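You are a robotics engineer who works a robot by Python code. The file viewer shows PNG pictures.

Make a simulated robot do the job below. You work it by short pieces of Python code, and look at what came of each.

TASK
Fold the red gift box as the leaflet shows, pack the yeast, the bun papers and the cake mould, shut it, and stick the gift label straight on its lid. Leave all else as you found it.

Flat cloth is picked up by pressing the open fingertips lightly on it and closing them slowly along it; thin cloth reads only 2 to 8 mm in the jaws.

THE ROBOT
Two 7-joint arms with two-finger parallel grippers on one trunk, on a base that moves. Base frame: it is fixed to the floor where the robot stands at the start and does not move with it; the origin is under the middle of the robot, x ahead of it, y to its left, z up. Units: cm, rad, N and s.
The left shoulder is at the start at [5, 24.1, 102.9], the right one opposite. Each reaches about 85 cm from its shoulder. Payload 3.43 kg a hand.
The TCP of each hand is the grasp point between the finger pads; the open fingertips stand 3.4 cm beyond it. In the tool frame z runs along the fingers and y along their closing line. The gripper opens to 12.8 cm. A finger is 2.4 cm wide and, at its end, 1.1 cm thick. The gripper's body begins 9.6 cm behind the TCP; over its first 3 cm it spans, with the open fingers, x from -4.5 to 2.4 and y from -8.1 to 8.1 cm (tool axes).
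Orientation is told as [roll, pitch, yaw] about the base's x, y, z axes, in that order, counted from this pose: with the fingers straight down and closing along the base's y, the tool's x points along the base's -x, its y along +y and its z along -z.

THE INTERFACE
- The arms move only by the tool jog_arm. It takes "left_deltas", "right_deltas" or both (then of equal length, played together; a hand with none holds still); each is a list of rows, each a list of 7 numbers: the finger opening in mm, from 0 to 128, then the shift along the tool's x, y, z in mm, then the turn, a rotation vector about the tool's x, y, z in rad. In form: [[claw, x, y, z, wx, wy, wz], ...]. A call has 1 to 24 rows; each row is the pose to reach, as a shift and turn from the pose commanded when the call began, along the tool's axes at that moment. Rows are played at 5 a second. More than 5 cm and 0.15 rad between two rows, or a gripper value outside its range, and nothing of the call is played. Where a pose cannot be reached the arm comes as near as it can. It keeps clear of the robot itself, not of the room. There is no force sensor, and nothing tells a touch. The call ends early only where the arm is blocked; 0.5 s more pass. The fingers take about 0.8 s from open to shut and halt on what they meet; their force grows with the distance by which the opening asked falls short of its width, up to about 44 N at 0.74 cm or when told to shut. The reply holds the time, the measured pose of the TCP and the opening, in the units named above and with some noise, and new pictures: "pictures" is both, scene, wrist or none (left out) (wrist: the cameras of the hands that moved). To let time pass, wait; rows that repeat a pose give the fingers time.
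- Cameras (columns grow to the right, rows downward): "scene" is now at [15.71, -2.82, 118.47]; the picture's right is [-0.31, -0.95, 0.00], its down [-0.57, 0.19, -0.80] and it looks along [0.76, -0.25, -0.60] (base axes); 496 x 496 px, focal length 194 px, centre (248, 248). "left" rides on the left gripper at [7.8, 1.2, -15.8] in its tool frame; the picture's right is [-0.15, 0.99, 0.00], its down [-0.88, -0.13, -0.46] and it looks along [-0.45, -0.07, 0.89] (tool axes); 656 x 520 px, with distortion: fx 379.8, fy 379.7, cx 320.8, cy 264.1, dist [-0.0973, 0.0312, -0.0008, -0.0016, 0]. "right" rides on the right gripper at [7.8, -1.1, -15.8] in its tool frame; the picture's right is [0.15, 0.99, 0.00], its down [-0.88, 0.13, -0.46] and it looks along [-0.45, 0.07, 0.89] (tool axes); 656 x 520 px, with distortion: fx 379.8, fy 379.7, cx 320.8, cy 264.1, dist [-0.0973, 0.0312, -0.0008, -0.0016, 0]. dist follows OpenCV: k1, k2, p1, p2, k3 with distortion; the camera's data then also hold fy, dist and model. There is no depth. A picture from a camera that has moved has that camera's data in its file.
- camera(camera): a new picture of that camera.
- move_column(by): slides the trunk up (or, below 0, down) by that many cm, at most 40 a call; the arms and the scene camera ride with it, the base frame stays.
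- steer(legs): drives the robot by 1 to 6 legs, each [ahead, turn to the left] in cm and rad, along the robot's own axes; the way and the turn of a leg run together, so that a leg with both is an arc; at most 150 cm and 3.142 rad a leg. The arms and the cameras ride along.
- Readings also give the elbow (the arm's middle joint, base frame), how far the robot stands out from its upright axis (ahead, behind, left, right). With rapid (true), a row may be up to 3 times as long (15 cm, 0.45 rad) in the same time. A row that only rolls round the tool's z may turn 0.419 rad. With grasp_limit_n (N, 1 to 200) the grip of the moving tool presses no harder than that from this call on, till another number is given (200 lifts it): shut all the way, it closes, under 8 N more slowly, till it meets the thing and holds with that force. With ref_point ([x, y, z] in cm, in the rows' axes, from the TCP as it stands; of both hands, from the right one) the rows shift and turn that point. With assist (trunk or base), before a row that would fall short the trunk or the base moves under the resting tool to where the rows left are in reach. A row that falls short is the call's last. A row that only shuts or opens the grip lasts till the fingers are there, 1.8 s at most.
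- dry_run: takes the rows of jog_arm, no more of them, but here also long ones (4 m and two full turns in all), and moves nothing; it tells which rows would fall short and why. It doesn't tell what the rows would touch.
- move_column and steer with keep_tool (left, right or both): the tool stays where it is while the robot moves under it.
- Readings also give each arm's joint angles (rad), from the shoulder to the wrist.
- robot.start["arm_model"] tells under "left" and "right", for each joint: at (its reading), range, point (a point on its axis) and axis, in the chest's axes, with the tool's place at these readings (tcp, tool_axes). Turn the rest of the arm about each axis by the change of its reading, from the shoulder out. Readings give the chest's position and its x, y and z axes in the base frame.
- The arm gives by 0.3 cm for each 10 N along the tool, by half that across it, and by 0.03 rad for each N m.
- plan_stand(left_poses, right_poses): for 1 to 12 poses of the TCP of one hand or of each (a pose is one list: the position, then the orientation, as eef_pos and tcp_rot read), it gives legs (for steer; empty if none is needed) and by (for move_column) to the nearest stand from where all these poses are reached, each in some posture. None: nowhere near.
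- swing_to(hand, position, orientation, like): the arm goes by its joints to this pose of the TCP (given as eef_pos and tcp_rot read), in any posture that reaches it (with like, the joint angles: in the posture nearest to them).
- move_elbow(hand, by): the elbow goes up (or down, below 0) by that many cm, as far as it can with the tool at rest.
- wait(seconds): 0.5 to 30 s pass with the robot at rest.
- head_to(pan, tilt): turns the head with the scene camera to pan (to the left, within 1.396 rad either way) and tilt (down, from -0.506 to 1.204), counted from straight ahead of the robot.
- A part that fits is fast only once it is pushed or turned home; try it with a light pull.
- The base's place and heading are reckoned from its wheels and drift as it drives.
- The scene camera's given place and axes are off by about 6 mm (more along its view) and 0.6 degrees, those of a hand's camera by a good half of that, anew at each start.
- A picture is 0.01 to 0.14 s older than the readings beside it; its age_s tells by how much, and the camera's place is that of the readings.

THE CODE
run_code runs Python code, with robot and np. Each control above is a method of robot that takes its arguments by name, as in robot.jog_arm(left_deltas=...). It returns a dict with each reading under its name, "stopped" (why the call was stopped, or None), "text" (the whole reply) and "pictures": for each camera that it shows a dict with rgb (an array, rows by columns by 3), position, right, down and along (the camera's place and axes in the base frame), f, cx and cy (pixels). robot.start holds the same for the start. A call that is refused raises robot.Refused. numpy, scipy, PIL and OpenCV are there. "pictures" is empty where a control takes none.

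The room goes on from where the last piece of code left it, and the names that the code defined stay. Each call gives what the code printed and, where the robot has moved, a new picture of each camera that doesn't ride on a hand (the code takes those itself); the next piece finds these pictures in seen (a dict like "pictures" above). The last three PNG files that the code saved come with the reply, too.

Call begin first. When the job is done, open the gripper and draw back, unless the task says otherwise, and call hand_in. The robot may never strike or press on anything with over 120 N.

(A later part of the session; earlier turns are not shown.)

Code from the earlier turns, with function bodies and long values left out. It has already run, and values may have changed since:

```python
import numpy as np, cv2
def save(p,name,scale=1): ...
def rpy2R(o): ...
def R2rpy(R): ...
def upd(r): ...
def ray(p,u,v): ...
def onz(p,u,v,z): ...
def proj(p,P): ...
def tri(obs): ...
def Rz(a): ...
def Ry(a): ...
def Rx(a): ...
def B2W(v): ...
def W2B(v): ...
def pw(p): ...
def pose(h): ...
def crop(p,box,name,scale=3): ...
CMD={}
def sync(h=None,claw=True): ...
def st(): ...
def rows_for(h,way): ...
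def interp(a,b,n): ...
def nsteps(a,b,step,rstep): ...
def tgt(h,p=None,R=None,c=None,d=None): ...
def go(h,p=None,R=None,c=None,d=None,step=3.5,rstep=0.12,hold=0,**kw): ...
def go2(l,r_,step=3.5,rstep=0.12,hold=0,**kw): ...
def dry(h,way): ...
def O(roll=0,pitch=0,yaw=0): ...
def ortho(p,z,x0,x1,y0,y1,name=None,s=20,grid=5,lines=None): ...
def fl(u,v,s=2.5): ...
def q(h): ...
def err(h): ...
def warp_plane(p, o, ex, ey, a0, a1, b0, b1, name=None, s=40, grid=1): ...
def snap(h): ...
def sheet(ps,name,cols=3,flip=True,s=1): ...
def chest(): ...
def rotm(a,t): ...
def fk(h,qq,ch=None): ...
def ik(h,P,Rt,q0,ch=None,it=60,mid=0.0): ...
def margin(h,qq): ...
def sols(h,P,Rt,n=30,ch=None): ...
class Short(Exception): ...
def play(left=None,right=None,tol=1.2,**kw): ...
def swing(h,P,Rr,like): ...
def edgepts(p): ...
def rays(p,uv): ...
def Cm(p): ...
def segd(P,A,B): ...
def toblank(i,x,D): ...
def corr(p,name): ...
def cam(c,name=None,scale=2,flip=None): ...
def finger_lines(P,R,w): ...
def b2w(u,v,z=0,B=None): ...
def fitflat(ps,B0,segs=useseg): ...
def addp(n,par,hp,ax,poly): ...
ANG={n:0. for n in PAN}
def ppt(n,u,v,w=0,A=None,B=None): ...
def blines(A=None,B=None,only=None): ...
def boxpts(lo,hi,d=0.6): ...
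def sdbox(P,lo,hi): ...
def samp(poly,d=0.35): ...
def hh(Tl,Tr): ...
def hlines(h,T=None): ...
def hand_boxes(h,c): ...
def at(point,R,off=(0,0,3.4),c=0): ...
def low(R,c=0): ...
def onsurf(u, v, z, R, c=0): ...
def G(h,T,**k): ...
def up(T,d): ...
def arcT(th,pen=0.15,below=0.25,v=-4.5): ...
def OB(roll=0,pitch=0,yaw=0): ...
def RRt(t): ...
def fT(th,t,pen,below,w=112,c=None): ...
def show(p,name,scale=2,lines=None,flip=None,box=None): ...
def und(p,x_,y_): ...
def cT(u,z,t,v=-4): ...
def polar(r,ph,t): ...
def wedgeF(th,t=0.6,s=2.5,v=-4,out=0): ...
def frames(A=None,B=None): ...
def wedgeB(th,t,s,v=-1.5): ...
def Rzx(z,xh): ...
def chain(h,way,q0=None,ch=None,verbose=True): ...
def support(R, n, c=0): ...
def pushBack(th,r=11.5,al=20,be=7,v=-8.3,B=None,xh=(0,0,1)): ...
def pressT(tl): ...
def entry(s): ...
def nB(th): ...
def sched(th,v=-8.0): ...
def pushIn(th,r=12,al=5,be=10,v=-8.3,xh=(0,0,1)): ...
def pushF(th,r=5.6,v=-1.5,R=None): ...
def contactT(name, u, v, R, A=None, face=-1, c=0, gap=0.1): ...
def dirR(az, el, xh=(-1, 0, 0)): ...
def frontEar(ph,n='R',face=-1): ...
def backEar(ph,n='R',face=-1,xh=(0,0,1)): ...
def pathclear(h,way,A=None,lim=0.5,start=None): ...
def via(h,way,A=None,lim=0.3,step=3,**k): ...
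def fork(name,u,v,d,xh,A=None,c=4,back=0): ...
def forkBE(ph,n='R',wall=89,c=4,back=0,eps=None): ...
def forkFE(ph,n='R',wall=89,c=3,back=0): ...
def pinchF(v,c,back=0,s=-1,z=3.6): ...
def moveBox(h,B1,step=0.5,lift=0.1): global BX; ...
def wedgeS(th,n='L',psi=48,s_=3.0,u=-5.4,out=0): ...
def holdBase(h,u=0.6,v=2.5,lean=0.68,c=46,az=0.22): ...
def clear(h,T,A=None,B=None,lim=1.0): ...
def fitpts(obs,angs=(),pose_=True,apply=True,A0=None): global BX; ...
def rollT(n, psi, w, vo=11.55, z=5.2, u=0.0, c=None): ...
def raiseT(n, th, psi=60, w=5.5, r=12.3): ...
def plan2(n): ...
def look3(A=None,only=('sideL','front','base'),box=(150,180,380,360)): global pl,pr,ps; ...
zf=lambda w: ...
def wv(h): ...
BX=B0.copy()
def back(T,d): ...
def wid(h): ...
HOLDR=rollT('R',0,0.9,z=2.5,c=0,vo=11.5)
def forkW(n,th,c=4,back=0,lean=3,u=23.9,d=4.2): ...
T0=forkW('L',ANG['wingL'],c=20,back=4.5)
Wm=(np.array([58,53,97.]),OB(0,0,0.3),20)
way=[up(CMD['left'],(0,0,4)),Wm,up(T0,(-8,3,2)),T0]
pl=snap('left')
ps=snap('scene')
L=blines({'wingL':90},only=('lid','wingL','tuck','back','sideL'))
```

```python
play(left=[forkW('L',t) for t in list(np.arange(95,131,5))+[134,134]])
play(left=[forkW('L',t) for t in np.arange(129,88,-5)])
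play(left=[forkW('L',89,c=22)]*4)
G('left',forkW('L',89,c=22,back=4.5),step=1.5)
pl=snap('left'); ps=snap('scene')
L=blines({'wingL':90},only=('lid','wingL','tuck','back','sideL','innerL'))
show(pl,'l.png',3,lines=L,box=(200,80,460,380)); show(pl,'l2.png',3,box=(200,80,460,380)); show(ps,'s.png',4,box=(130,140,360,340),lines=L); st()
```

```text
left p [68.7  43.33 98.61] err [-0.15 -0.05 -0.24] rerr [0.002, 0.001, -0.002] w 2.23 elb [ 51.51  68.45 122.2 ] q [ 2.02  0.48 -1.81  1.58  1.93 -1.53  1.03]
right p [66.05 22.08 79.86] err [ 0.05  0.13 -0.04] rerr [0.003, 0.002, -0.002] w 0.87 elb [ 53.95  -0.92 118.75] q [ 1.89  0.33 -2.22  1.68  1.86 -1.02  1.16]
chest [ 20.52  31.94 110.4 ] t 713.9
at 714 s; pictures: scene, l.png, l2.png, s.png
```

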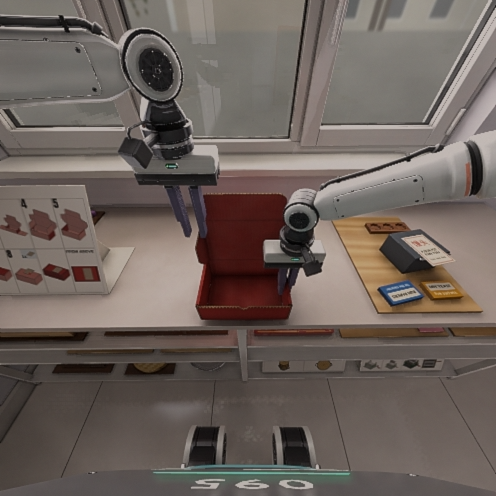

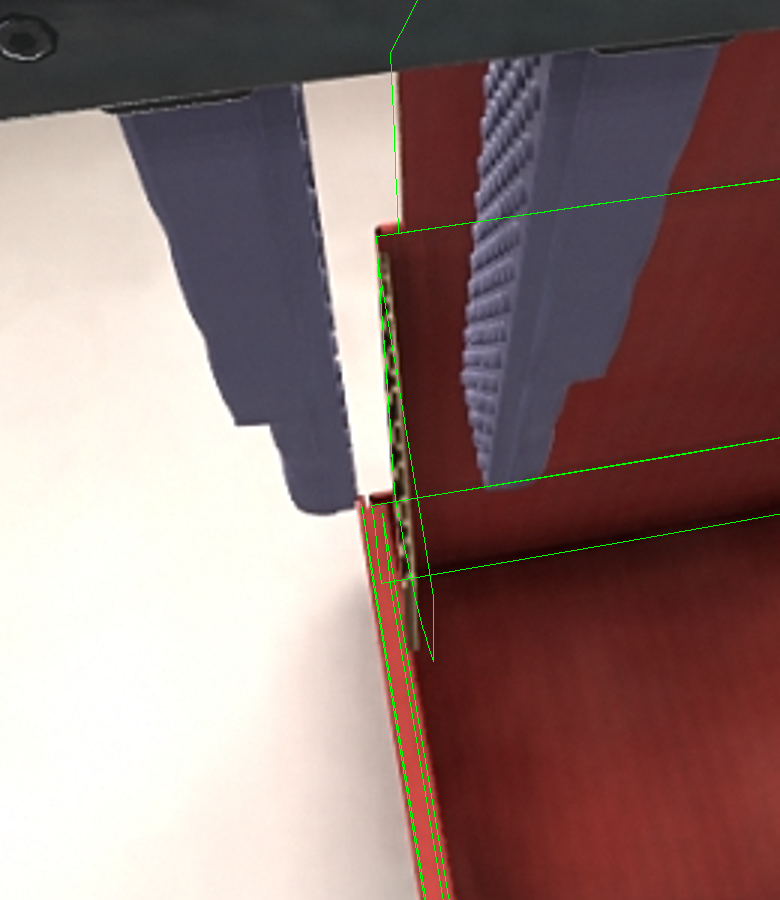

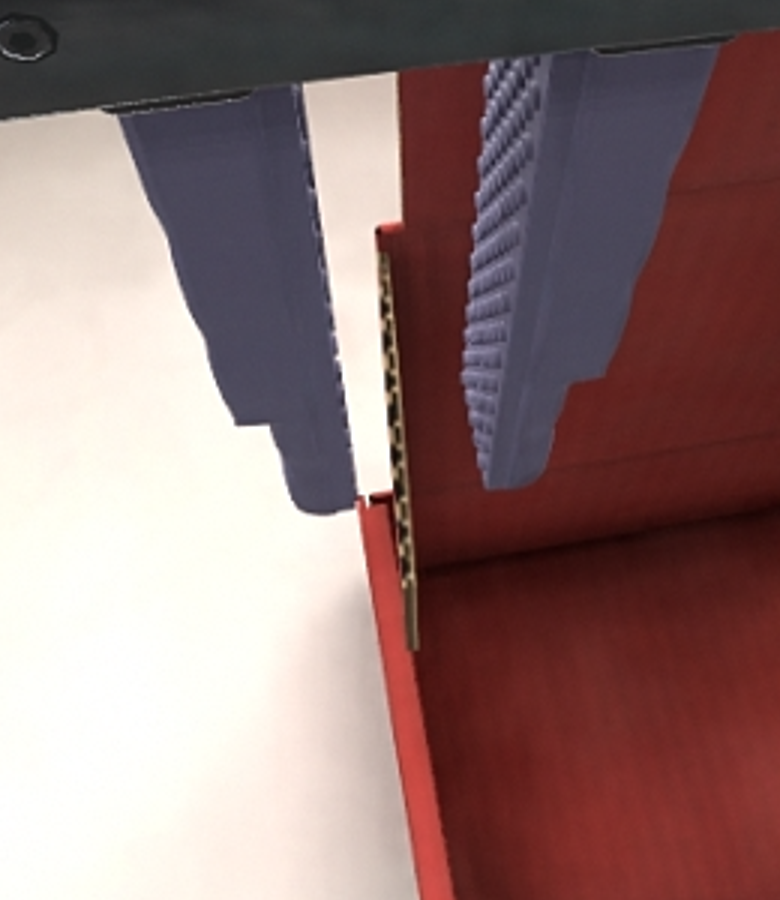

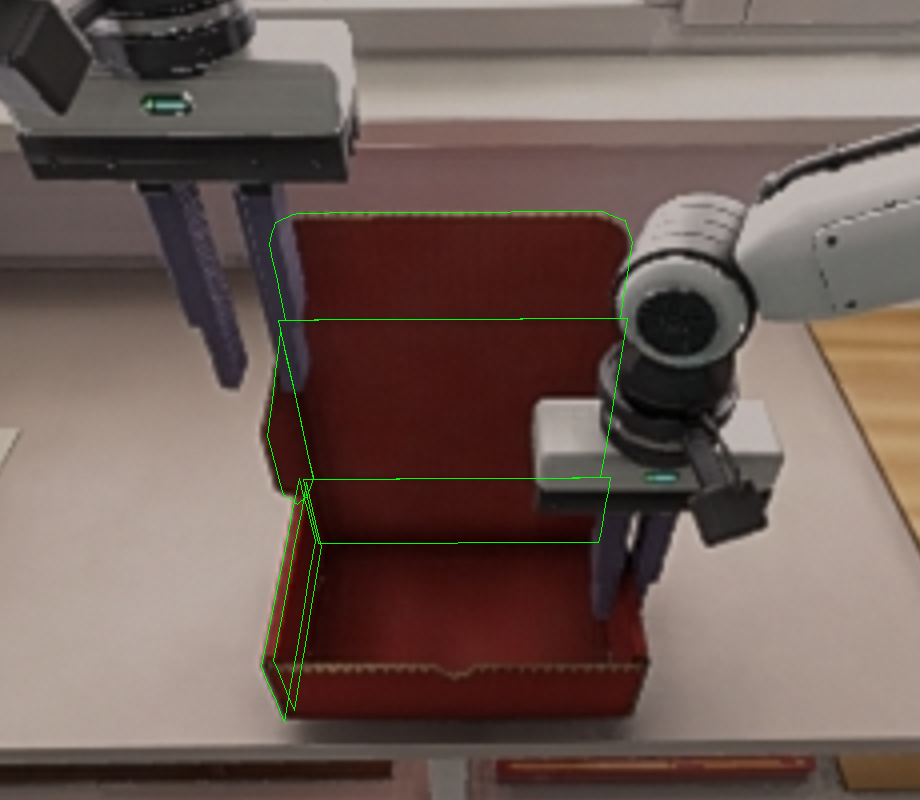

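```python
G('left',forkW('L',86,c=22),step=1.5)
play(left=[forkW('L',86,c=4)]*4)
play(left=[forkW('L',t) for t in list(np.arange(91,137,5))+[139,139]])
play(left=[forkW('L',t) for t in np.arange(134,91,-5)]+[forkW('L',91)])
play(left=[forkW('L',91,c=22)]*4)
G('left',forkW('L',90,c=22,back=4.5),step=1.5)
pl=snap('left')
L=blines({'wingL':90},only=('lid','wingL','tuck','back','sideL','innerL'))
show(pl,'l.png',3,lines=L,box=(200,80,460,380)); st()
```

```text
left p [68.85 43.31 98.79] err [-0.01  0.01 -0.06] rerr [-0.002, 0.006, -0.002] w 2.25 elb [ 51.92  68.42 122.4 ] q [ 2.01  0.48 -1.8   1.58  1.93 -1.53  1.05]
right p [66.04 22.06 79.86] err [ 0.04  0.11 -0.04] rerr [0.003, 0.003, -0.001] w 0.87 elb [ 54.22  -1.22 118.47] q [ 1.89  0.33 -2.22  1.68  1.86 -1.02  1.16]
chest [ 20.41  32.04 110.43] t 725.7
at 726 s; pictures: scene, l.png
```

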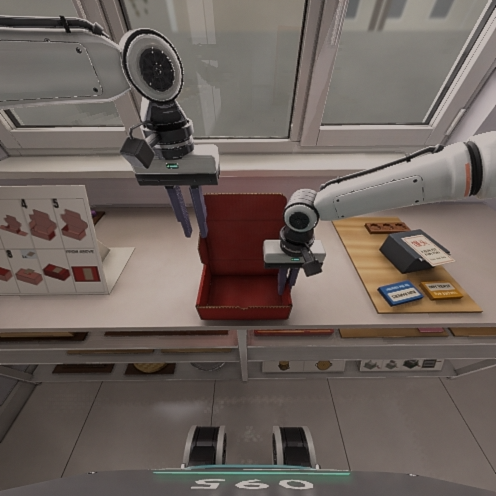

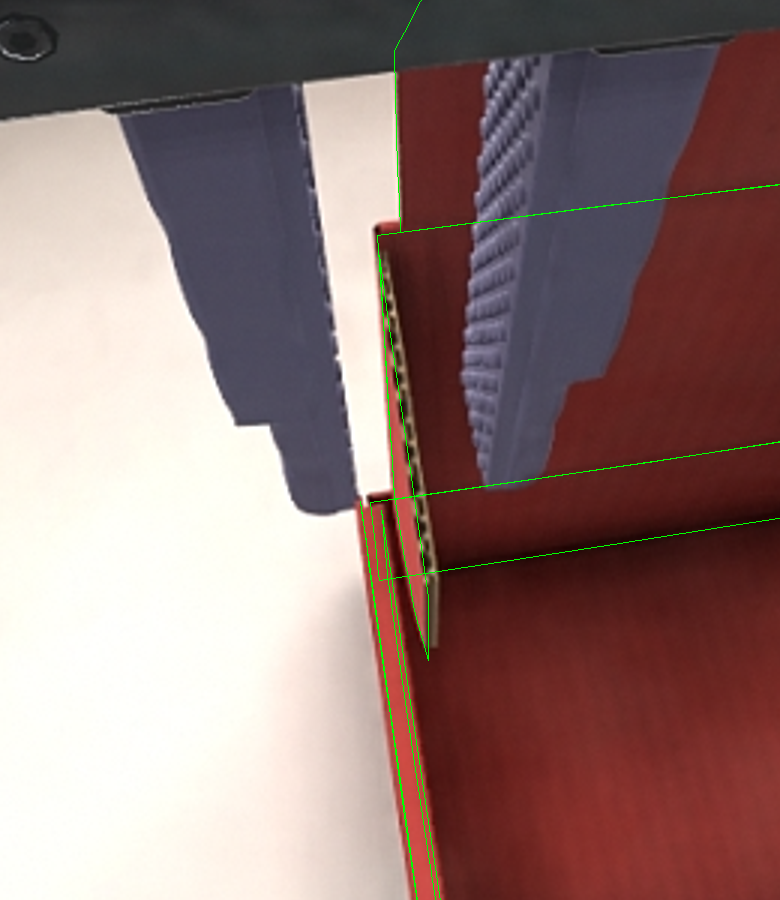

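```python
ANG.update(wingL=90.0,wingR=0.0)
def holdS(n,c,u=-2.0,z=2.8,pitch=-0.42,bk=0):
    s=1 if n=='L' else -1
    return at(b2w(u,s*11.05,z),OB(0,pitch,0),(0,0,3.4+bk),c)
T=holdS('L',24); print(clear('left',T,lim=2), hh(T,CMD['right']))
way=[up(CMD['left'],(-7,0,0)),holdS('L',24,bk=11),holdS('L',24,bk=6),T]
print(pathclear('left',way,None))
via('left',way)
play(right=[rollT('R',0,0.9,z=2.5,c=24,vo=11.5)]*3)
G('right',up(CMD['right'],7))
play(left=[holdS('L',0)]*4,grasp_limit_n=12)
T0=forkW('R',0,c=20,back=4.5)
way=[up(CMD['right'],(-2,-2,10)),up(T0,(-8,-3,2)),T0]
print(pathclear('right',way,None))
via('right',way)
st()
pr=snap('right'); ps=snap('scene')
L=blines(only=('lid','wingR','wingL','tuck','back','sideR'))
show(pr,'r.png',1.5,lines=L); show(ps,'s.png',4,box=(130,140,360,340),lines=L)
```

```text
{'front': ('F-', 1.69), 'feL': ('f+', 1.05), 'beL': ('f+', 1.66), 'sideL': ('f+', 0.8), 'stripL': ('F-', 0.8), 'innerL': ('f-', 0.8)} (8.73, 'body', 'body')
((0.8, 'sideL', 'f+', 2), (8.73, 'body', 'body', 3))
((1.6, 'wingR', 'f+', 2), (9.82, 'body', 'body', 0))
left p [62.54 44.34 79.61] err [-0.07  0.29 -0.29] rerr [0.002, -0.002, 0.004] w 0.91 elb [ 52.61  70.5  115.88] q [ 1.81  0.55 -2.16  2.21  0.99 -1.15  1.84]
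right p [73.4  17.89 98.48] err [-0.06 -0.2  -0.31] rerr [-0.002, 0.005, 0.001] w 2.11 elb [ 52.1   -3.79 120.61] q [ 1.96  0.45 -1.82  1.32  1.97 -1.56 -0.75]
chest [ 20.53  31.94 110.45] t 739.8
at 741 s; pictures: scene, r.png, s.png
```

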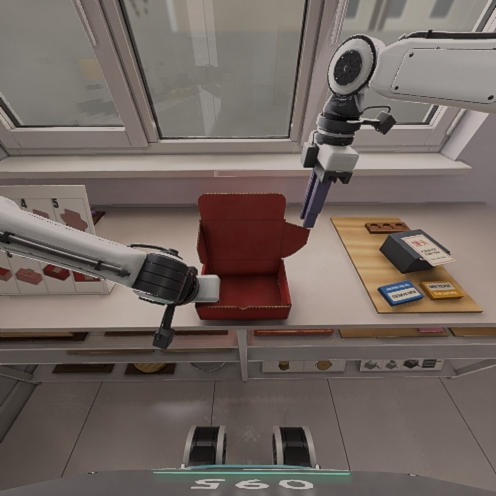

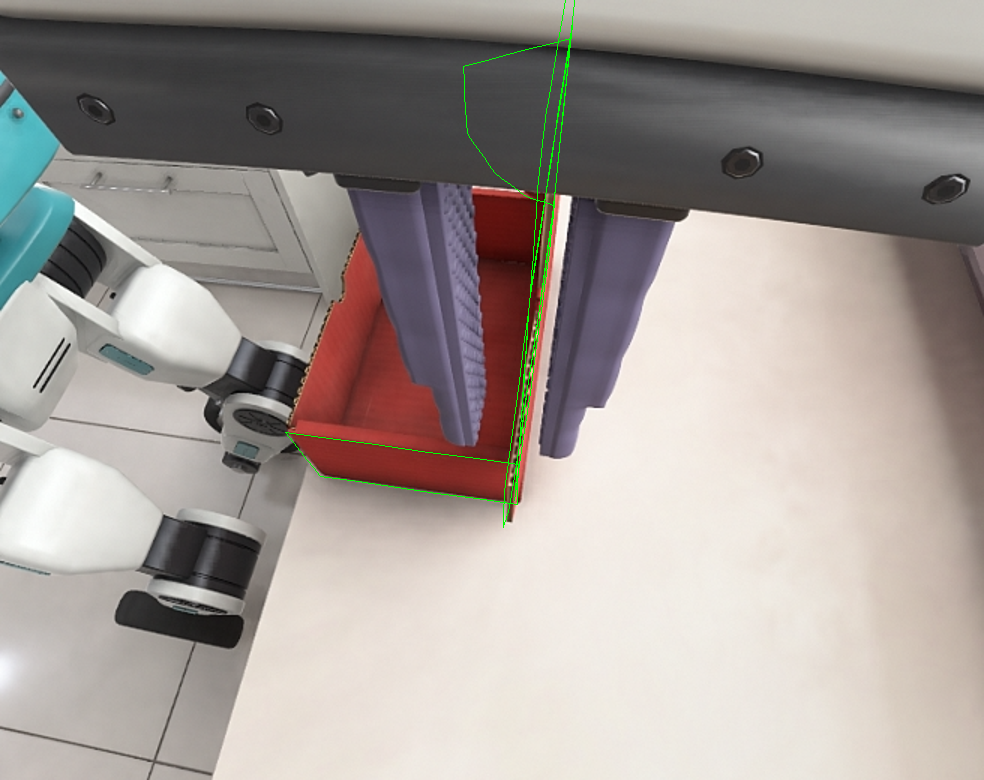

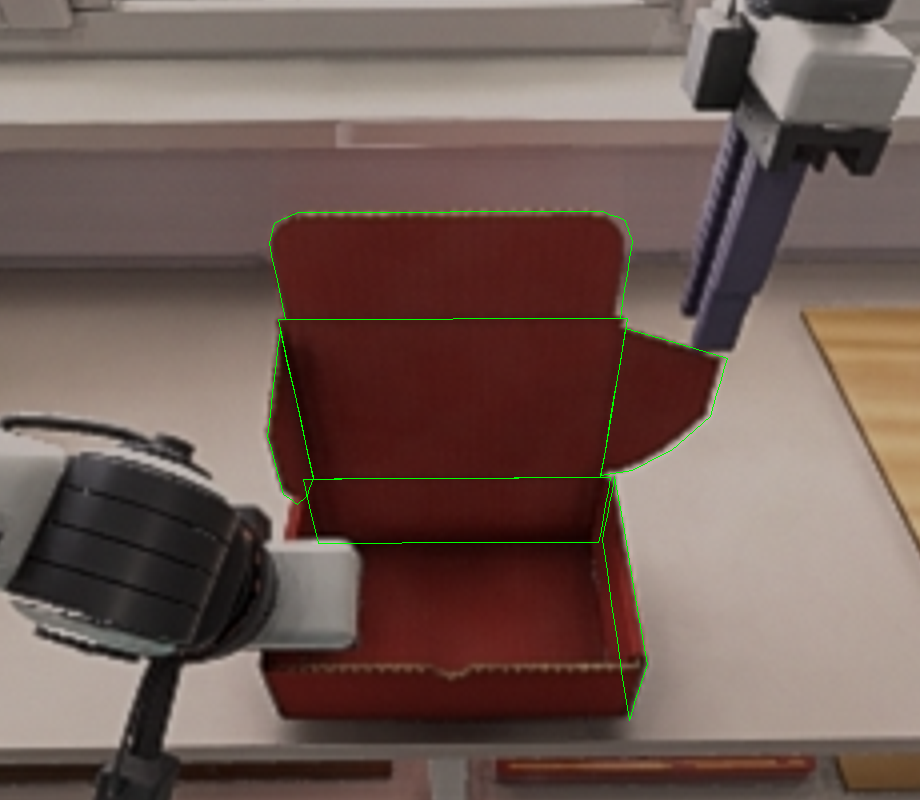

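```python
BX=BX+np.array([0.08,0.15,0.0])
print(hh(CMD['left'],forkW('R',139)))
G('right',forkW('R',0,c=20,back=4.5)); G('right',forkW('R',0,c=20),step=1.5)
play(right=[forkW('R',0,c=4)]*4,grasp_limit_n=15)
play(right=[forkW('R',t) for t in list(np.arange(5,136,5))+[139,139]])
play(right=[forkW('R',t) for t in np.arange(134,91,-5)]+[forkW('R',91)])
play(right=[forkW('R',91,c=22)]*4)
G('right',forkW('R',90,c=22,back=4.5),step=1.5)
pr=snap('right'); ps=snap('scene')
L=blines({'wingR':90},only=('lid','wingR','tuck','back','sideR','innerR'))
show(pr,'r.png',3,lines=L,box=(200,80,460,380)); show(ps,'s.png',4,box=(130,140,360,340),lines=L); st()
```

```text
(9.44, 'wrist', 'cam')
left p [62.52 44.33 79.6 ] err [-0.09  0.28 -0.3 ] rerr [-0.002, -0.003, -0.002] w 0.91 elb [ 52.76  70.68 115.73] q [ 1.81  0.55 -2.16  2.21  0.99 -1.15  1.84]
right p [68.94 22.76 98.87] err [ 0.01 -0.09  0.02] rerr [0.001, -0.001, 0.002] w 2.15 elb [ 50.84  -1.42 125.65] q [ 2.14  0.36 -1.98  1.52  2.08 -1.41  1.01]
chest [ 20.55  31.94 110.37] t 757.6
at 758 s; pictures: scene, r.png, s.png
```

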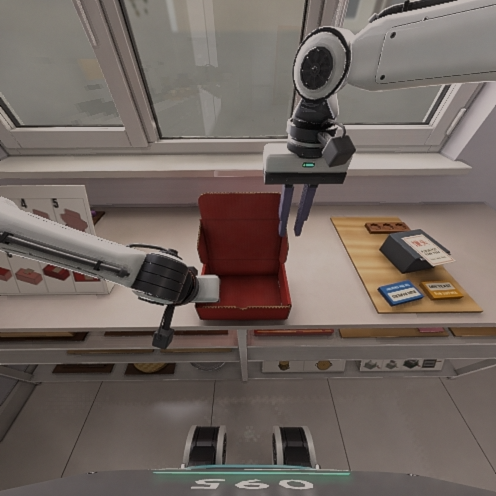

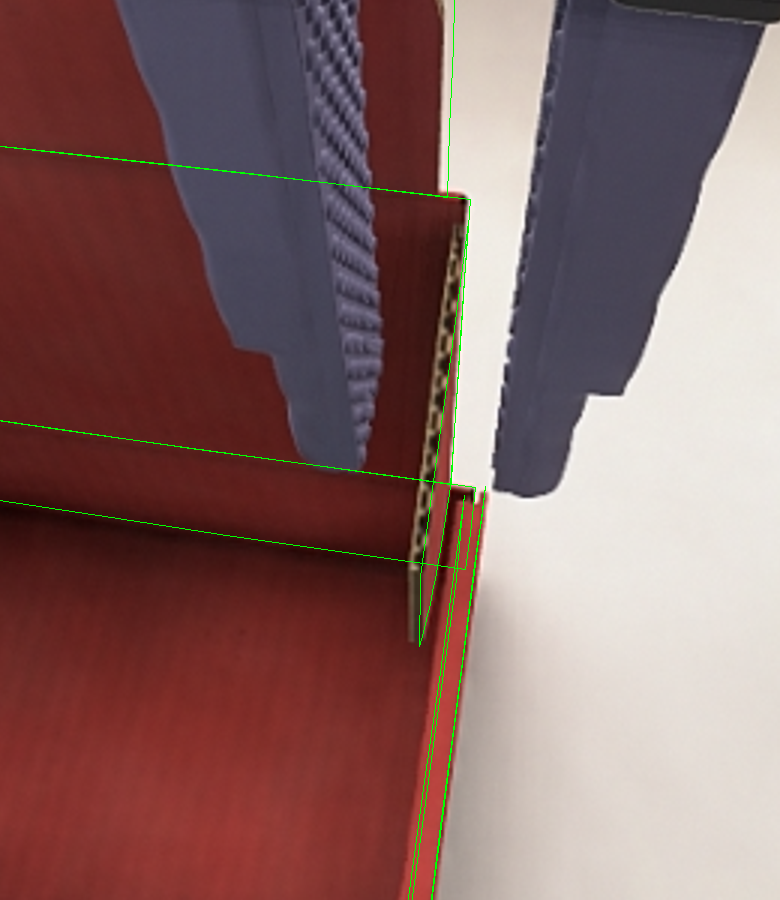

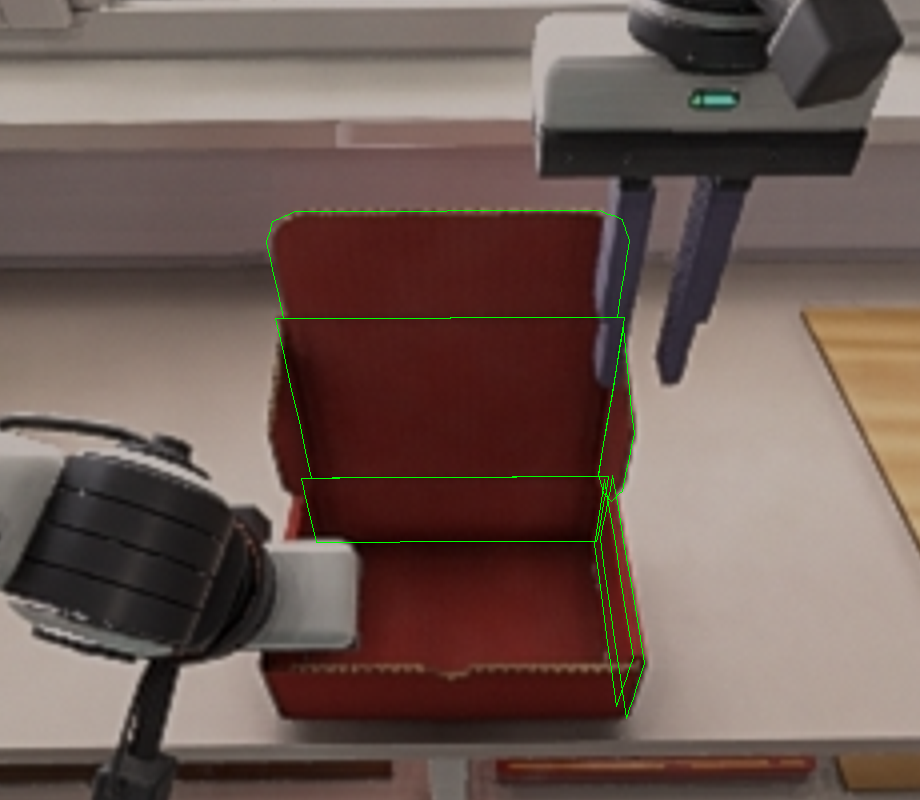

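```python
ANG.update(wingR=90.0)
def forkT(th,c=0,back=0,g=45,sx=-1,u=32.4,v=-3.0,lid=None):
    a=np.radians(g); A={'tuck':th}
    if lid is not None: A['lid']=lid
    return fork('tuck',u,v,(-np.cos(a),np.sin(a)),(sx*np.sin(a),sx*np.cos(a)),A,c,back)
for g in (30,45,60):
 for sx in (-1,1):
  qq=q('right'); out=[]
  for th in (0,25,50,75,95,110):
    T=forkT(th,g=g,sx=sx); qq,e,el=ik('right',T[0],T[1],qq,mid=0.1,it=120)
    out.append((th,np.round(qq,2).tolist(),round(e,2),round(margin('right',qq),2),np.round(el).tolist(),{k:v for k,v in clear('right',T,{'tuck':th},lim=1.5).items() if k!='tuck'},hh(CMD['left'],T)[0]))
  print(g,sx); [print('   ',o) for o in out[::1]]
```

```text
30 -1
    (0, [1.68, 0.44, -1.33, 1.31, 1.93, -1.47, -0.65], np.float64(0.0), 0.54, [54.0, -4.0, 114.0], {}, 14.11)
    (25, [1.64, 0.66, -1.33, 1.87, 1.53, -1.19, -0.44], np.float64(0.0), 0.65, [51.0, -10.0, 113.0], {}, 12.48)
    (50, [1.5, 0.78, -1.38, 2.27, 0.86, -1.08, -0.18], np.float64(0.0), 0.24, [49.0, -13.0, 109.0], {}, 11.09)
    (75, [1.09, 0.8, -1.4, 2.43, -0.01, -1.09, -0.14], np.float64(0.0), 0.08, [46.0, -13.0, 100.0], {}, 9.68)
    (95, [0.69, 0.78, -1.34, 2.31, -0.73, -0.88, -0.1], np.float64(0.0), 0.2, [40.0, -13.0, 93.0], {}, 9.26)
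    (110, [0.47, 0.71, -1.23, 2.1, -1.34, -0.73, 0.17], np.float64(0.0), 0.41, [37.0, -11.0, 89.0], {}, 9.23)
30 1
    (0, [1.78, 0.45, -1.5, 1.31, 2.06, -1.38, 2.43], np.float64(0.0), 0.57, [53.0, -4.0, 116.0], {}, 14.11)
    (25, [1.72, 0.67, -1.43, 1.87, 1.58, -1.12, 2.69], np.float64(0.0), 0.31, [50.0, -10.0, 114.0], {}, 12.48)
    (50, [0.92, 0.51, -0.75, 2.27, 0.74, -1.48, 2.56], np.float64(0.0), 0.24, [48.0, -6.0, 95.0], {}, 9.98)
    (75, [0.25, 0.27, -0.55, 2.43, 0.14, -1.15, 1.99], np.float64(0.0), 0.08, [34.0, 0.0, 82.0], {}, 9.61)
    (95, [-0.07, 0.24, -0.51, 2.31, -0.02, -0.5, 1.73], np.float64(0.0), 0.2, [25.0, 1.0, 80.0], {}, 8.77)
    (110, [-0.13, 0.23, -0.48, 2.1, 0.01, -0.01, 1.54], np.float64(0.0), 0.41, [23.0, 2.0, 80.0], {}, 8.8)
45 -1
    (0, [1.48, 0.57, -1.16, 1.4, 1.98, -1.34, -0.74], np.float64(0.0), 0.67, [52.0, -8.0, 109.0], {}, 14.29)
    (25, [1.37, 0.76, -1.11, 1.87, 1.63, -1.05, -0.7], np.float64(0.0), 0.65, [49.0, -12.0, 106.0], {}, 12.58)
    (50, [1.19, 0.9, -1.13, 2.2, 1.08, -0.78, -0.6], np.float64(0.0), 0.31, [45.0, -16.0, 104.0], {}, 11.12)
    (75, [0.82, 0.94, -1.08, 2.33, 0.3, -0.56, -0.5], np.float64(0.0), 0.19, [40.0, -16.0, 98.0], {}, 10.16)
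    (95, [0.41, 0.83, -0.88, 2.23, -0.35, -0.29, -0.46], np.float64(0.0), 0.28, [35.0, -14.0, 91.0], {}, 9.82)
    (110, [0.09, 0.57, -0.58, 2.06, -0.73, 0.08, -0.52], np.float64(0.0), 0.45, [29.0, -8.0, 84.0], {'wingR': ('F+', 0.93)}, 9.82)
45 1
    (0, [1.6, 0.6, -1.35, 1.4, 2.11, -1.25, 2.33], np.float64(0.0), 0.67, [52.0, -8.0, 111.0], {}, 14.29)
    (25, [1.52, 0.8, -1.31, 1.87, 1.72, -0.93, 2.42], np.float64(0.0), 0.59, [48.0, -13.0, 110.0], {}, 12.58)
    (50, [0.99, 0.82, -0.88, 2.2, 1.07, -0.93, 2.43], np.float64(0.0), 0.31, [44.0, -14.0, 99.0], {}, 11.12)
    (75, [0.36, 0.62, -0.53, 2.33, 0.64, -0.78, 1.97], np.float64(0.0), 0.19, [36.0, -10.0, 87.0], {}, 10.16)
    (95, [0.14, 0.59, -0.54, 2.23, 0.56, -0.33, 1.58], np.float64(0.0), 0.28, [30.0, -9.0, 85.0], {}, 9.82)
    (110, [0.16, 0.64, -0.67, 2.06, 0.57, 0.08, 1.36], np.float64(0.0), 0.45, [31.0, -10.0, 85.0], {'wingR': ('F-', 0.93)}, 9.82)
60 -1
    (0, [1.24, 0.62, -0.96, 1.44, 2.04, -1.24, -0.88], np.float64(0.0), 0.76, [50.0, -9.0, 103.0], {}, 14.32)
    (25, [1.04, 0.73, -0.81, 1.79, 1.78, -1.04, -1.02], np.float64(0.0), 0.72, [47.0, -12.0, 99.0], {}, 12.71)
    (50, [0.81, 0.83, -0.74, 2.03, 1.54, -0.76, -1.26], np.float64(0.0), 0.48, [42.0, -14.0, 96.0], {}, 11.2)
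    (75, [0.6, 0.89, -0.76, 2.12, 1.44, -0.41, -1.69], np.float64(0.0), 0.39, [38.0, -15.0, 94.0], {}, 10.2)
    (95, [0.21, 0.58, -0.4, 2.06, 1.61, -0.55, -2.49], np.float64(0.0), 0.46, [33.0, -9.0, 85.0], {'wingR': ('F+', 0.65)}, 9.86)
    (110, [0.07, 0.14, -0.08, 1.94, 1.62, -0.94, -2.98], np.float64(0.96), 0.02, [29.0, 4.0, 80.0], {'wingR': ('F+', -0.86)}, 9.88)
60 1
    (0, [1.34, 0.67, -1.13, 1.44, 2.17, -1.16, 2.2], np.float64(0.0), 0.7, [50.0, -10.0, 105.0], {}, 14.32)
    (25, [1.16, 0.8, -0.99, 1.79, 1.88, -0.92, 2.08], np.float64(0.0), 0.72, [46.0, -14.0, 102.0], {}, 12.71)
    (50, [0.94, 0.91, -0.91, 2.03, 1.61, -0.64, 1.88], np.float64(0.0), 0.48, [42.0, -16.0, 99.0], {}, 11.2)
    (75, [0.71, 0.95, -0.9, 2.12, 1.46, -0.32, 1.48], np.float64(0.0), 0.39, [39.0, -17.0, 96.0], {}, 10.2)
    (95, [0.98, 1.02, -1.43, 2.06, 1.11, 0.21, 1.53], np.float64(0.0), 0.46, [40.0, -18.0, 101.0], {'wingR': ('F-', 0.65)}, 9.86)
    (110, [0.87, 0.96, -1.4, 1.94, 0.86, 0.4, 1.47], np.float64(0.0), 0.58, [40.0, -17.0, 98.0], {'wingR': ('F-', -0.86)}, 9.88)
at 758 s; pictures: none, as the robot has not moved
```

```python
g_=38
T0=forkT(0,c=20,back=6,g=g_)
way=[up(CMD['right'],(-3,-6,5)),up(T0,(-1,-4,2)),T0]
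print(T0[0],pathclear('right',way,None))
via('right',way)
print(dry('right',[forkT(t,g=g_) for t in np.arange(0,111,10)]))
st()
pr=snap('right'); ps=snap('scene')
L=blines(only=('lid','wingR','wingL','tuck','back','sideR'))
show(pr,'r.png',1.5,lines=L); show(ps,'s.png',4,box=(130,140,360,340),lines=L)
```

```text
[ 73.66  24.36 106.8 ] ((1.04, 'tuck', 'f-', 2), (14.81, 'body', 'f+', 0))
every row is in reach
left p [62.54 44.35 79.6 ] err [-0.08  0.3  -0.3 ] rerr [-0.002, -0.003, -0.002] w 0.91 elb [ 52.63  70.76 115.72] q [ 1.81  0.55 -2.16  2.21  0.99 -1.15  1.84]
right p [ 73.85  24.35 106.51] err [ 0.18 -0.01 -0.29] rerr [0.003, -0.001, 0.003] w 2.0 elb [ 50.85  -7.92 118.07] q [ 1.85  0.59 -1.54  1.3   2.25 -1.36 -0.84]
chest [ 20.44  32.04 110.27] t 763.1
at 764 s; pictures: scene, r.png, s.png
```

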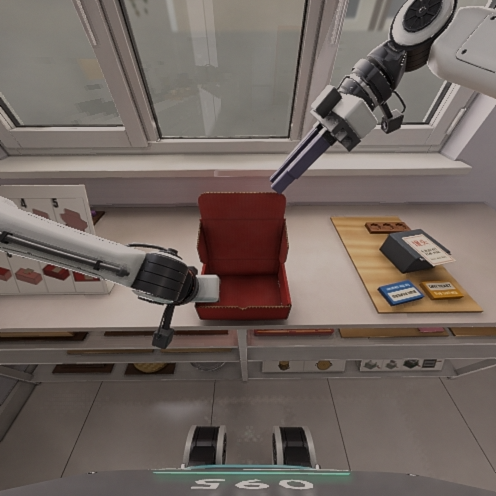

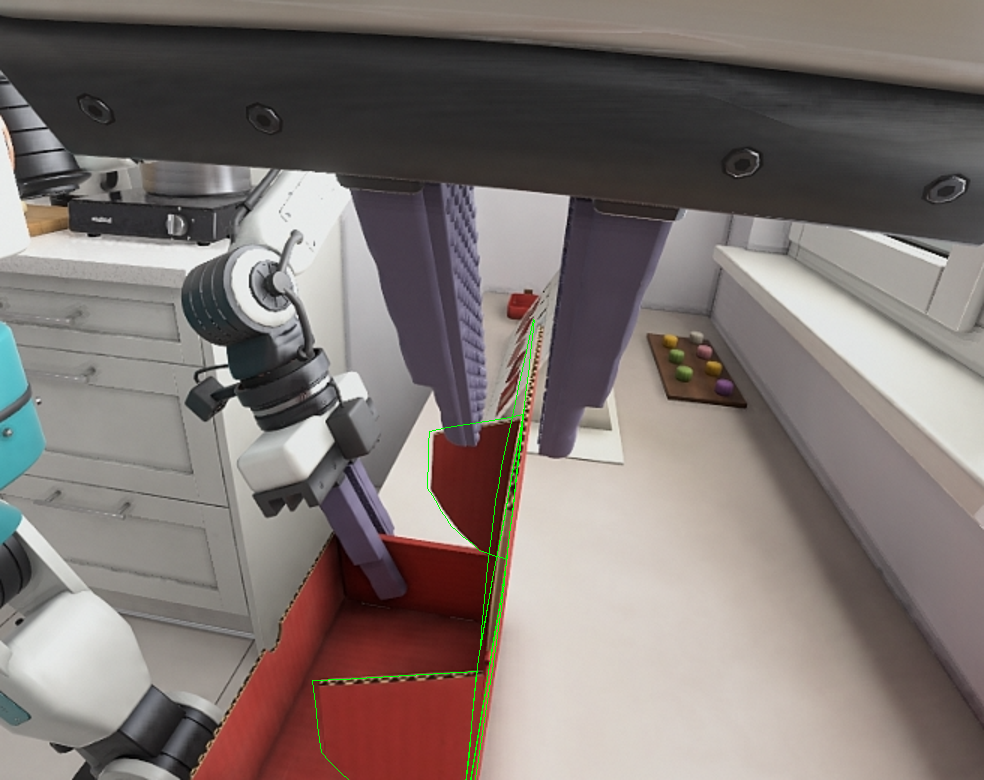

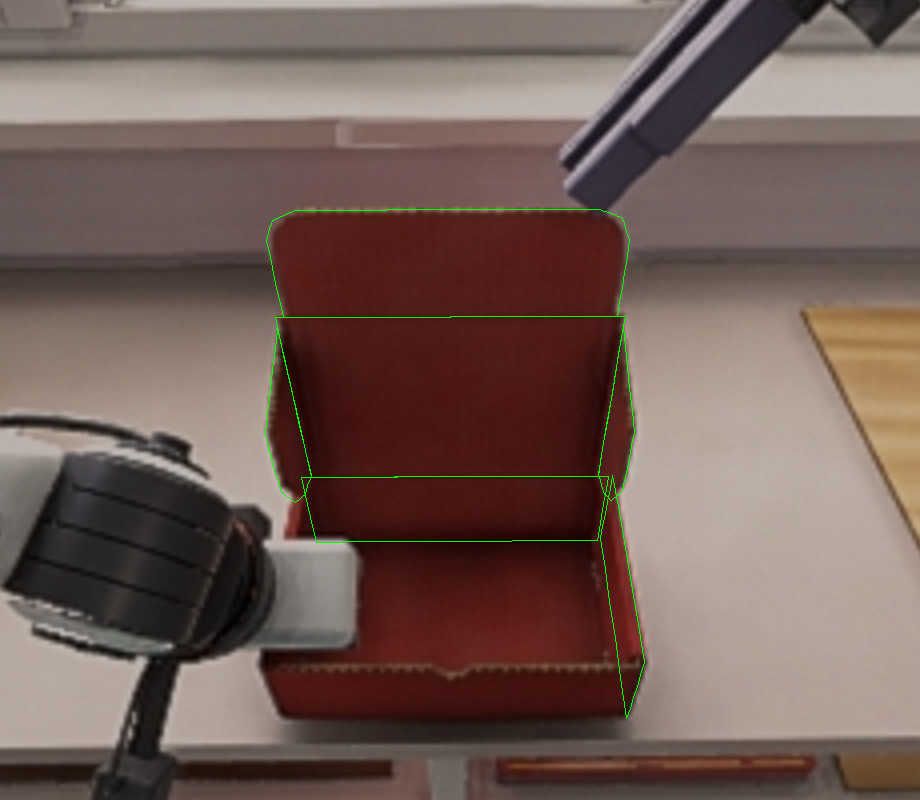

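```python
G('right',forkT(0,c=20,g=g_),step=1.5)
play(right=[forkT(0,c=4,g=g_)]*4,grasp_limit_n=10)
play(right=[forkT(0,c=0,g=g_)]*2)
st()
play(right=[forkT(t,g=g_) for t in np.arange(4,61,4)])
st()
pr=snap('right'); ps=snap('scene')
L=blines({'tuck':60},only=('lid','wingR','wingL','tuck','back','sideR'))
show(pr,'r.png',1.5,lines=L); show(ps,'s.png',4,box=(130,140,360,340),lines=L)
```

```text
left p [62.54 44.34 79.6 ] err [-0.07  0.29 -0.3 ] rerr [-0.002, -0.003, -0.002] w 0.91 elb [ 52.63  70.76 115.72] q [ 1.81  0.55 -2.16  2.21  0.99 -1.15  1.84]
right p [ 73.54  27.91 101.87] err [-0.05 -0.15 -0.21] rerr [0.003, -0.004, 0.001] w 0.26 elb [ 51.8   -6.74 116.2 ] q [ 1.79  0.55 -1.59  1.37  2.21 -1.23 -0.8 ]
chest [ 20.44  32.04 110.25] t 769.2
left p [62.56 44.37 79.6 ] err [-0.05  0.32 -0.3 ] rerr [0.001, -0.002, 0.002] w 0.91 elb [ 52.42  70.84 115.87] q [ 1.81  0.55 -2.16  2.21  0.99 -1.15  1.84]
right p [68.22 28.1  98.94] err [ 0.02  0.04 -0.13] rerr [-0.001, 0.01, 0.004] w 0.25 elb [ 45.56 -15.67 111.83] q [ 1.66  0.91 -1.73  2.33  0.51 -0.71  0.  ]
chest [ 20.52  31.94 110.34] t 772.7
at 774 s; pictures: scene, r.png, s.png
```

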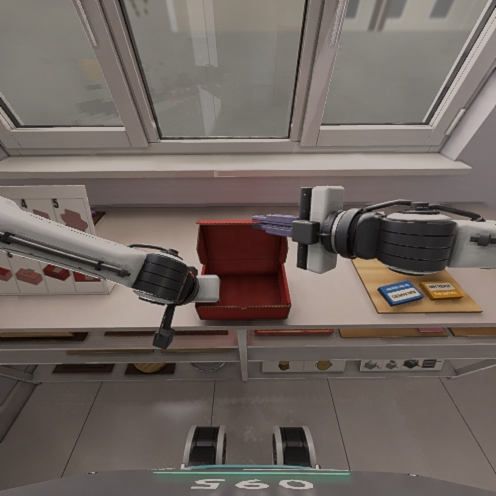

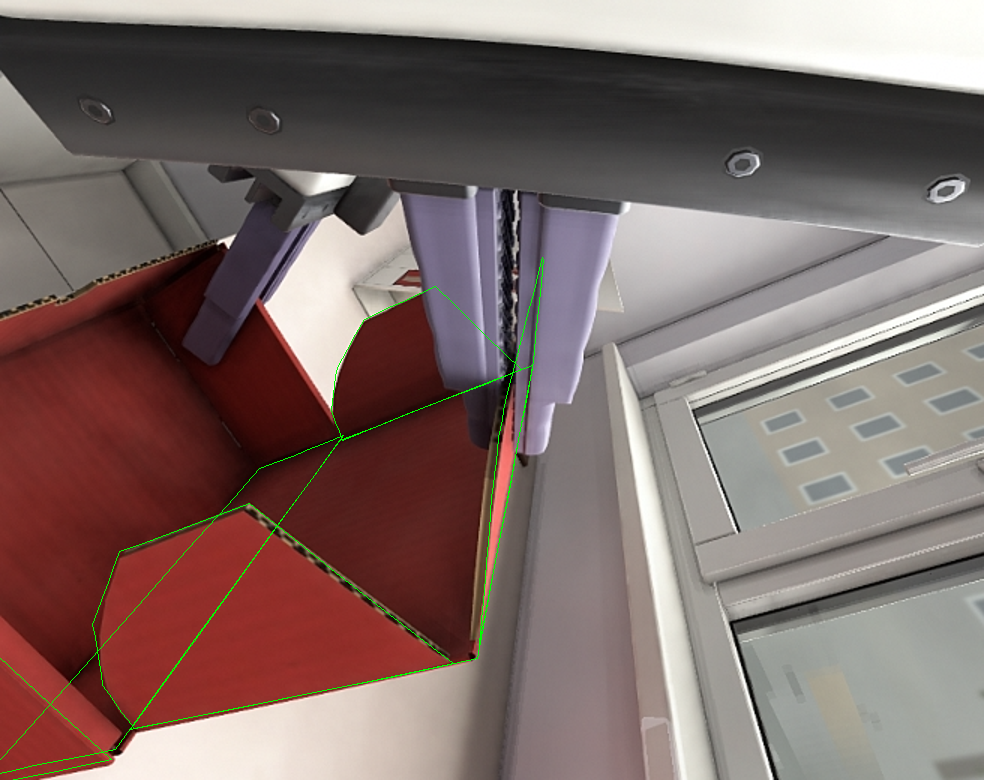

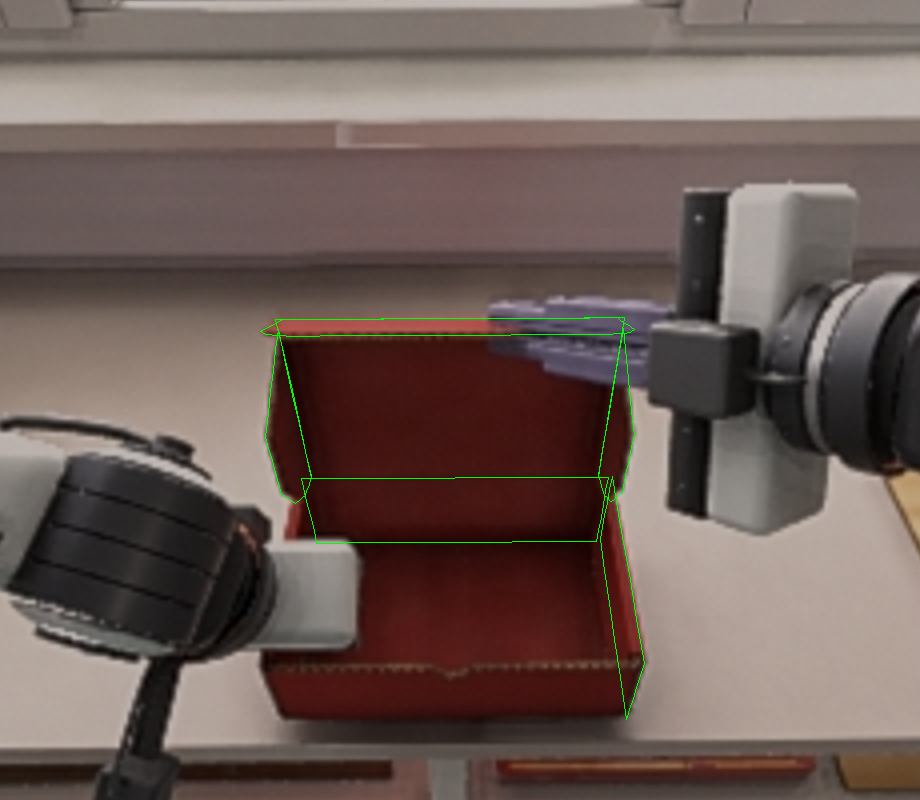

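```python
play(right=[forkT(t,g=g_) for t in list(np.arange(64,109,4))+[108]])
st()
pr=snap('right'); show(pr,'r0.png',1.2,lines=blines({'tuck':108},only=('lid','wingR','wingL','tuck','back','sideR')))
play(right=[forkT(t,g=g_,lid=-7*(108-t)/36) for t in np.arange(104,71,-4)])
ANG.update(tuck=72,lid=-7)
play(right=[forkT(72,c=22,g=g_)]*4)
G('right',forkT(72,c=22,back=7,g=g_),step=1.5)
st()
pr=snap('right'); ps=snap('scene')
L=blines(only=('lid','wingR','wingL','tuck','back','sideR'))
show(pr,'r.png',1.5,lines=L); show(ps,'s.png',4,box=(130,140,360,340),lines=L)
```

```text
left p [62.57 44.32 79.65] err [-0.04  0.27 -0.25] rerr [-0.003, -0.006, -0.003] w 0.91 elb [ 52.75  70.75 115.5 ] q [ 1.82  0.55 -2.16  2.21  1.   -1.15  1.84]
right p [67.6  28.1  94.13] err [0.   0.05 0.05] rerr [-0.006, 0.009, 0.004] w 0.28 elb [ 42.85 -14.74  97.21] q [ 0.96  0.86 -1.68  2.14 -1.23 -0.83  0.39]
chest [ 20.48  32.   109.91] t 776.5
left p [62.54 44.35 79.6 ] err [-0.08  0.3  -0.3 ] rerr [-0.003, -0.003, -0.0] w 0.91 elb [ 52.56  70.59 115.91] q [ 1.8   0.55 -2.17  2.2   0.98 -1.15  1.85]
right p [ 64.74  23.56 100.59] err [ 0.04 -0.18 -0.28] rerr [-0.003, 0.004, 0.001] w 2.16 elb [ 39.42 -19.77 111.61] q [ 1.65  1.15 -1.74  2.51  0.42 -0.67 -0.04]
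chest [ 20.45  31.98 110.62] t 782.1
at 783 s; pictures: scene, r0.png, r.png, s.png
```

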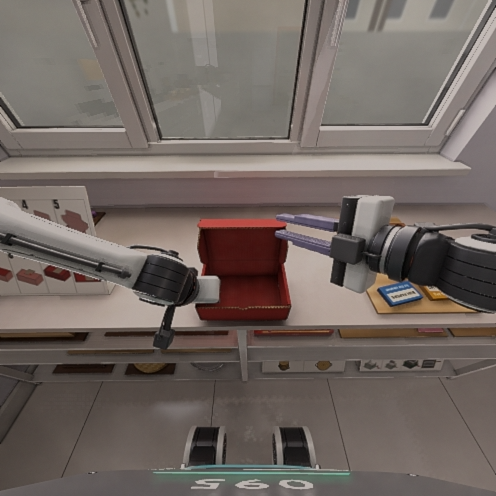

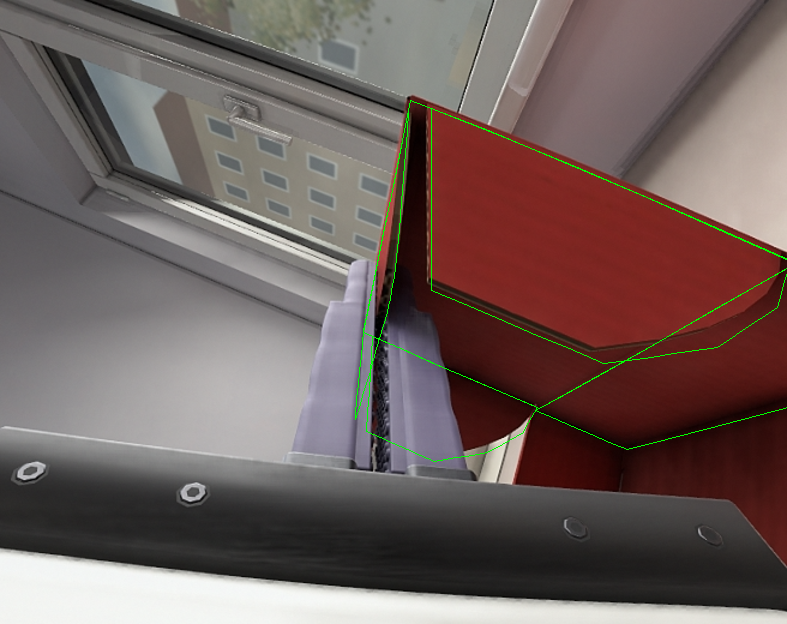

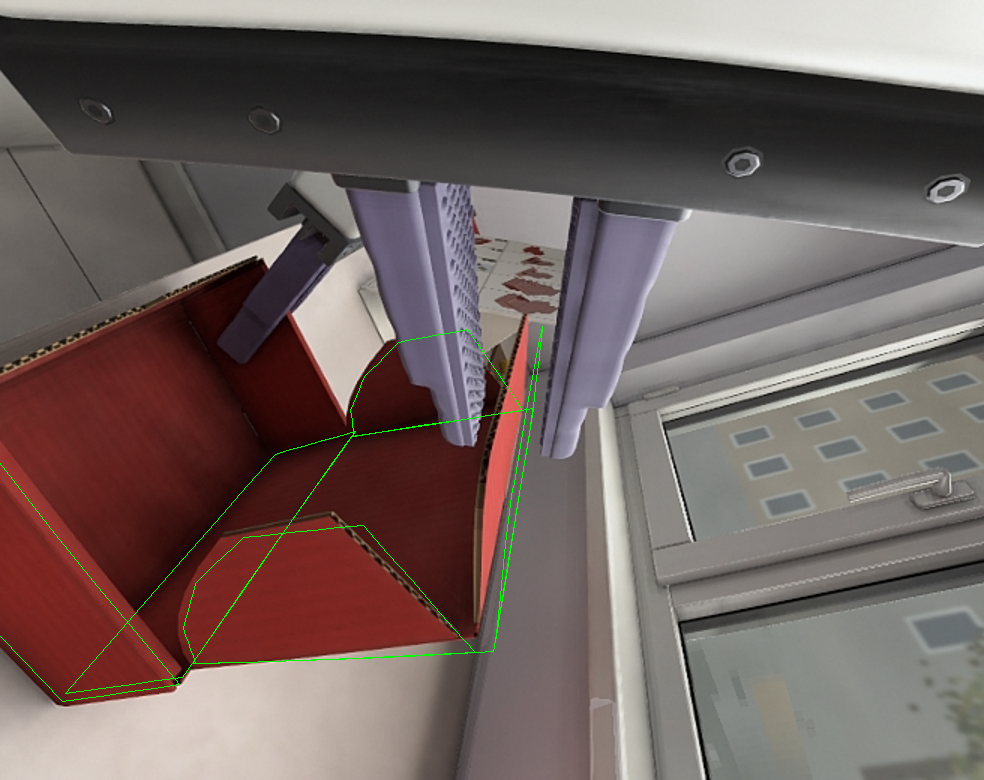

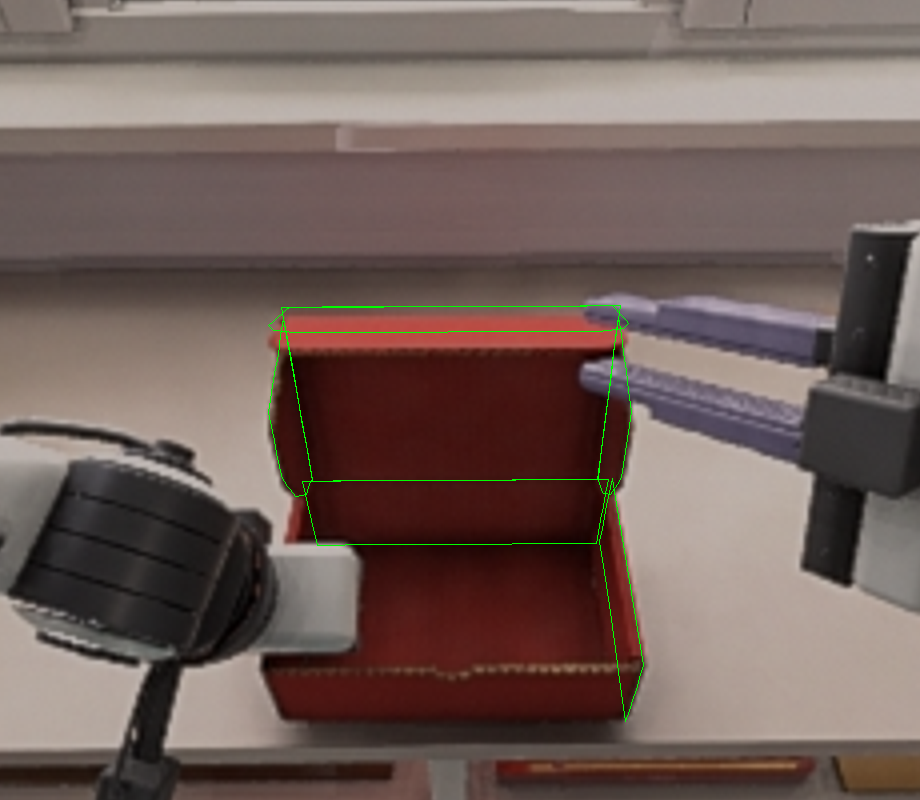

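```python
fitpts([(pr,'lid',28.9,-10.3,474,635),(pr,'wingR',25.8,-16.9,333,514),(pr,'wingR',20.8,-16.9,222,535),(pr,'tuck',35.85,8.0,526,315),(ps,'tuck',35.85,0,448,351),(ps,'lid',28.9,10.3,279,318),(ps,'lid',28.9,-10.3,621,317)],['lid','tuck'],pose_=False)
play(left=[holdS('L',24)]*4)
G('left',holdS('L',24,bk=8),step=2)
G('left',up(CMD['left'],(-2,10,8)))
W1=up(CMD['right'],(2,-8,1))
W2=(np.array([66,2,100.]),O(0.3,-0.3,0),60)
W3=(np.array([64,-16,92.]),O(0,0,0),80)
print(pathclear('right',[W1,W2,W3],None))
via('right',[W1,W2,W3])
st()
pr=snap('right'); show(pr,'r.png',2)
```

```text
B [66.08, 33.15, 0.0] {'lid': -2.8, 'tuck': 72.5} res [0.47 0.4  0.33 0.38 0.12 0.11 0.18]
((0.66, 'tuck', 'f+', 0), (24.5, 'body', 'f-', 0))
left p [57.32 54.4  95.16] err [-0.11  0.2  -0.05] rerr [-0.003, -0.003, -0.0] w 2.37 elb [ 38.5   82.93 120.37] q [ 2.27  1.1  -2.04  2.51  1.47 -1.35  1.4 ]
right p [ 64.07 -16.3   91.96] err [ 0.07 -0.3  -0.04] rerr [0.003, 0.0, 0.001] w 8.01 elb [ 34.68 -21.78 113.3 ] q [ 1.91  1.31 -1.84  1.57  1.66 -1.63  0.25]
chest [ 20.41  31.96 110.73] t 793.6
at 794 s; pictures: scene, r.png
```

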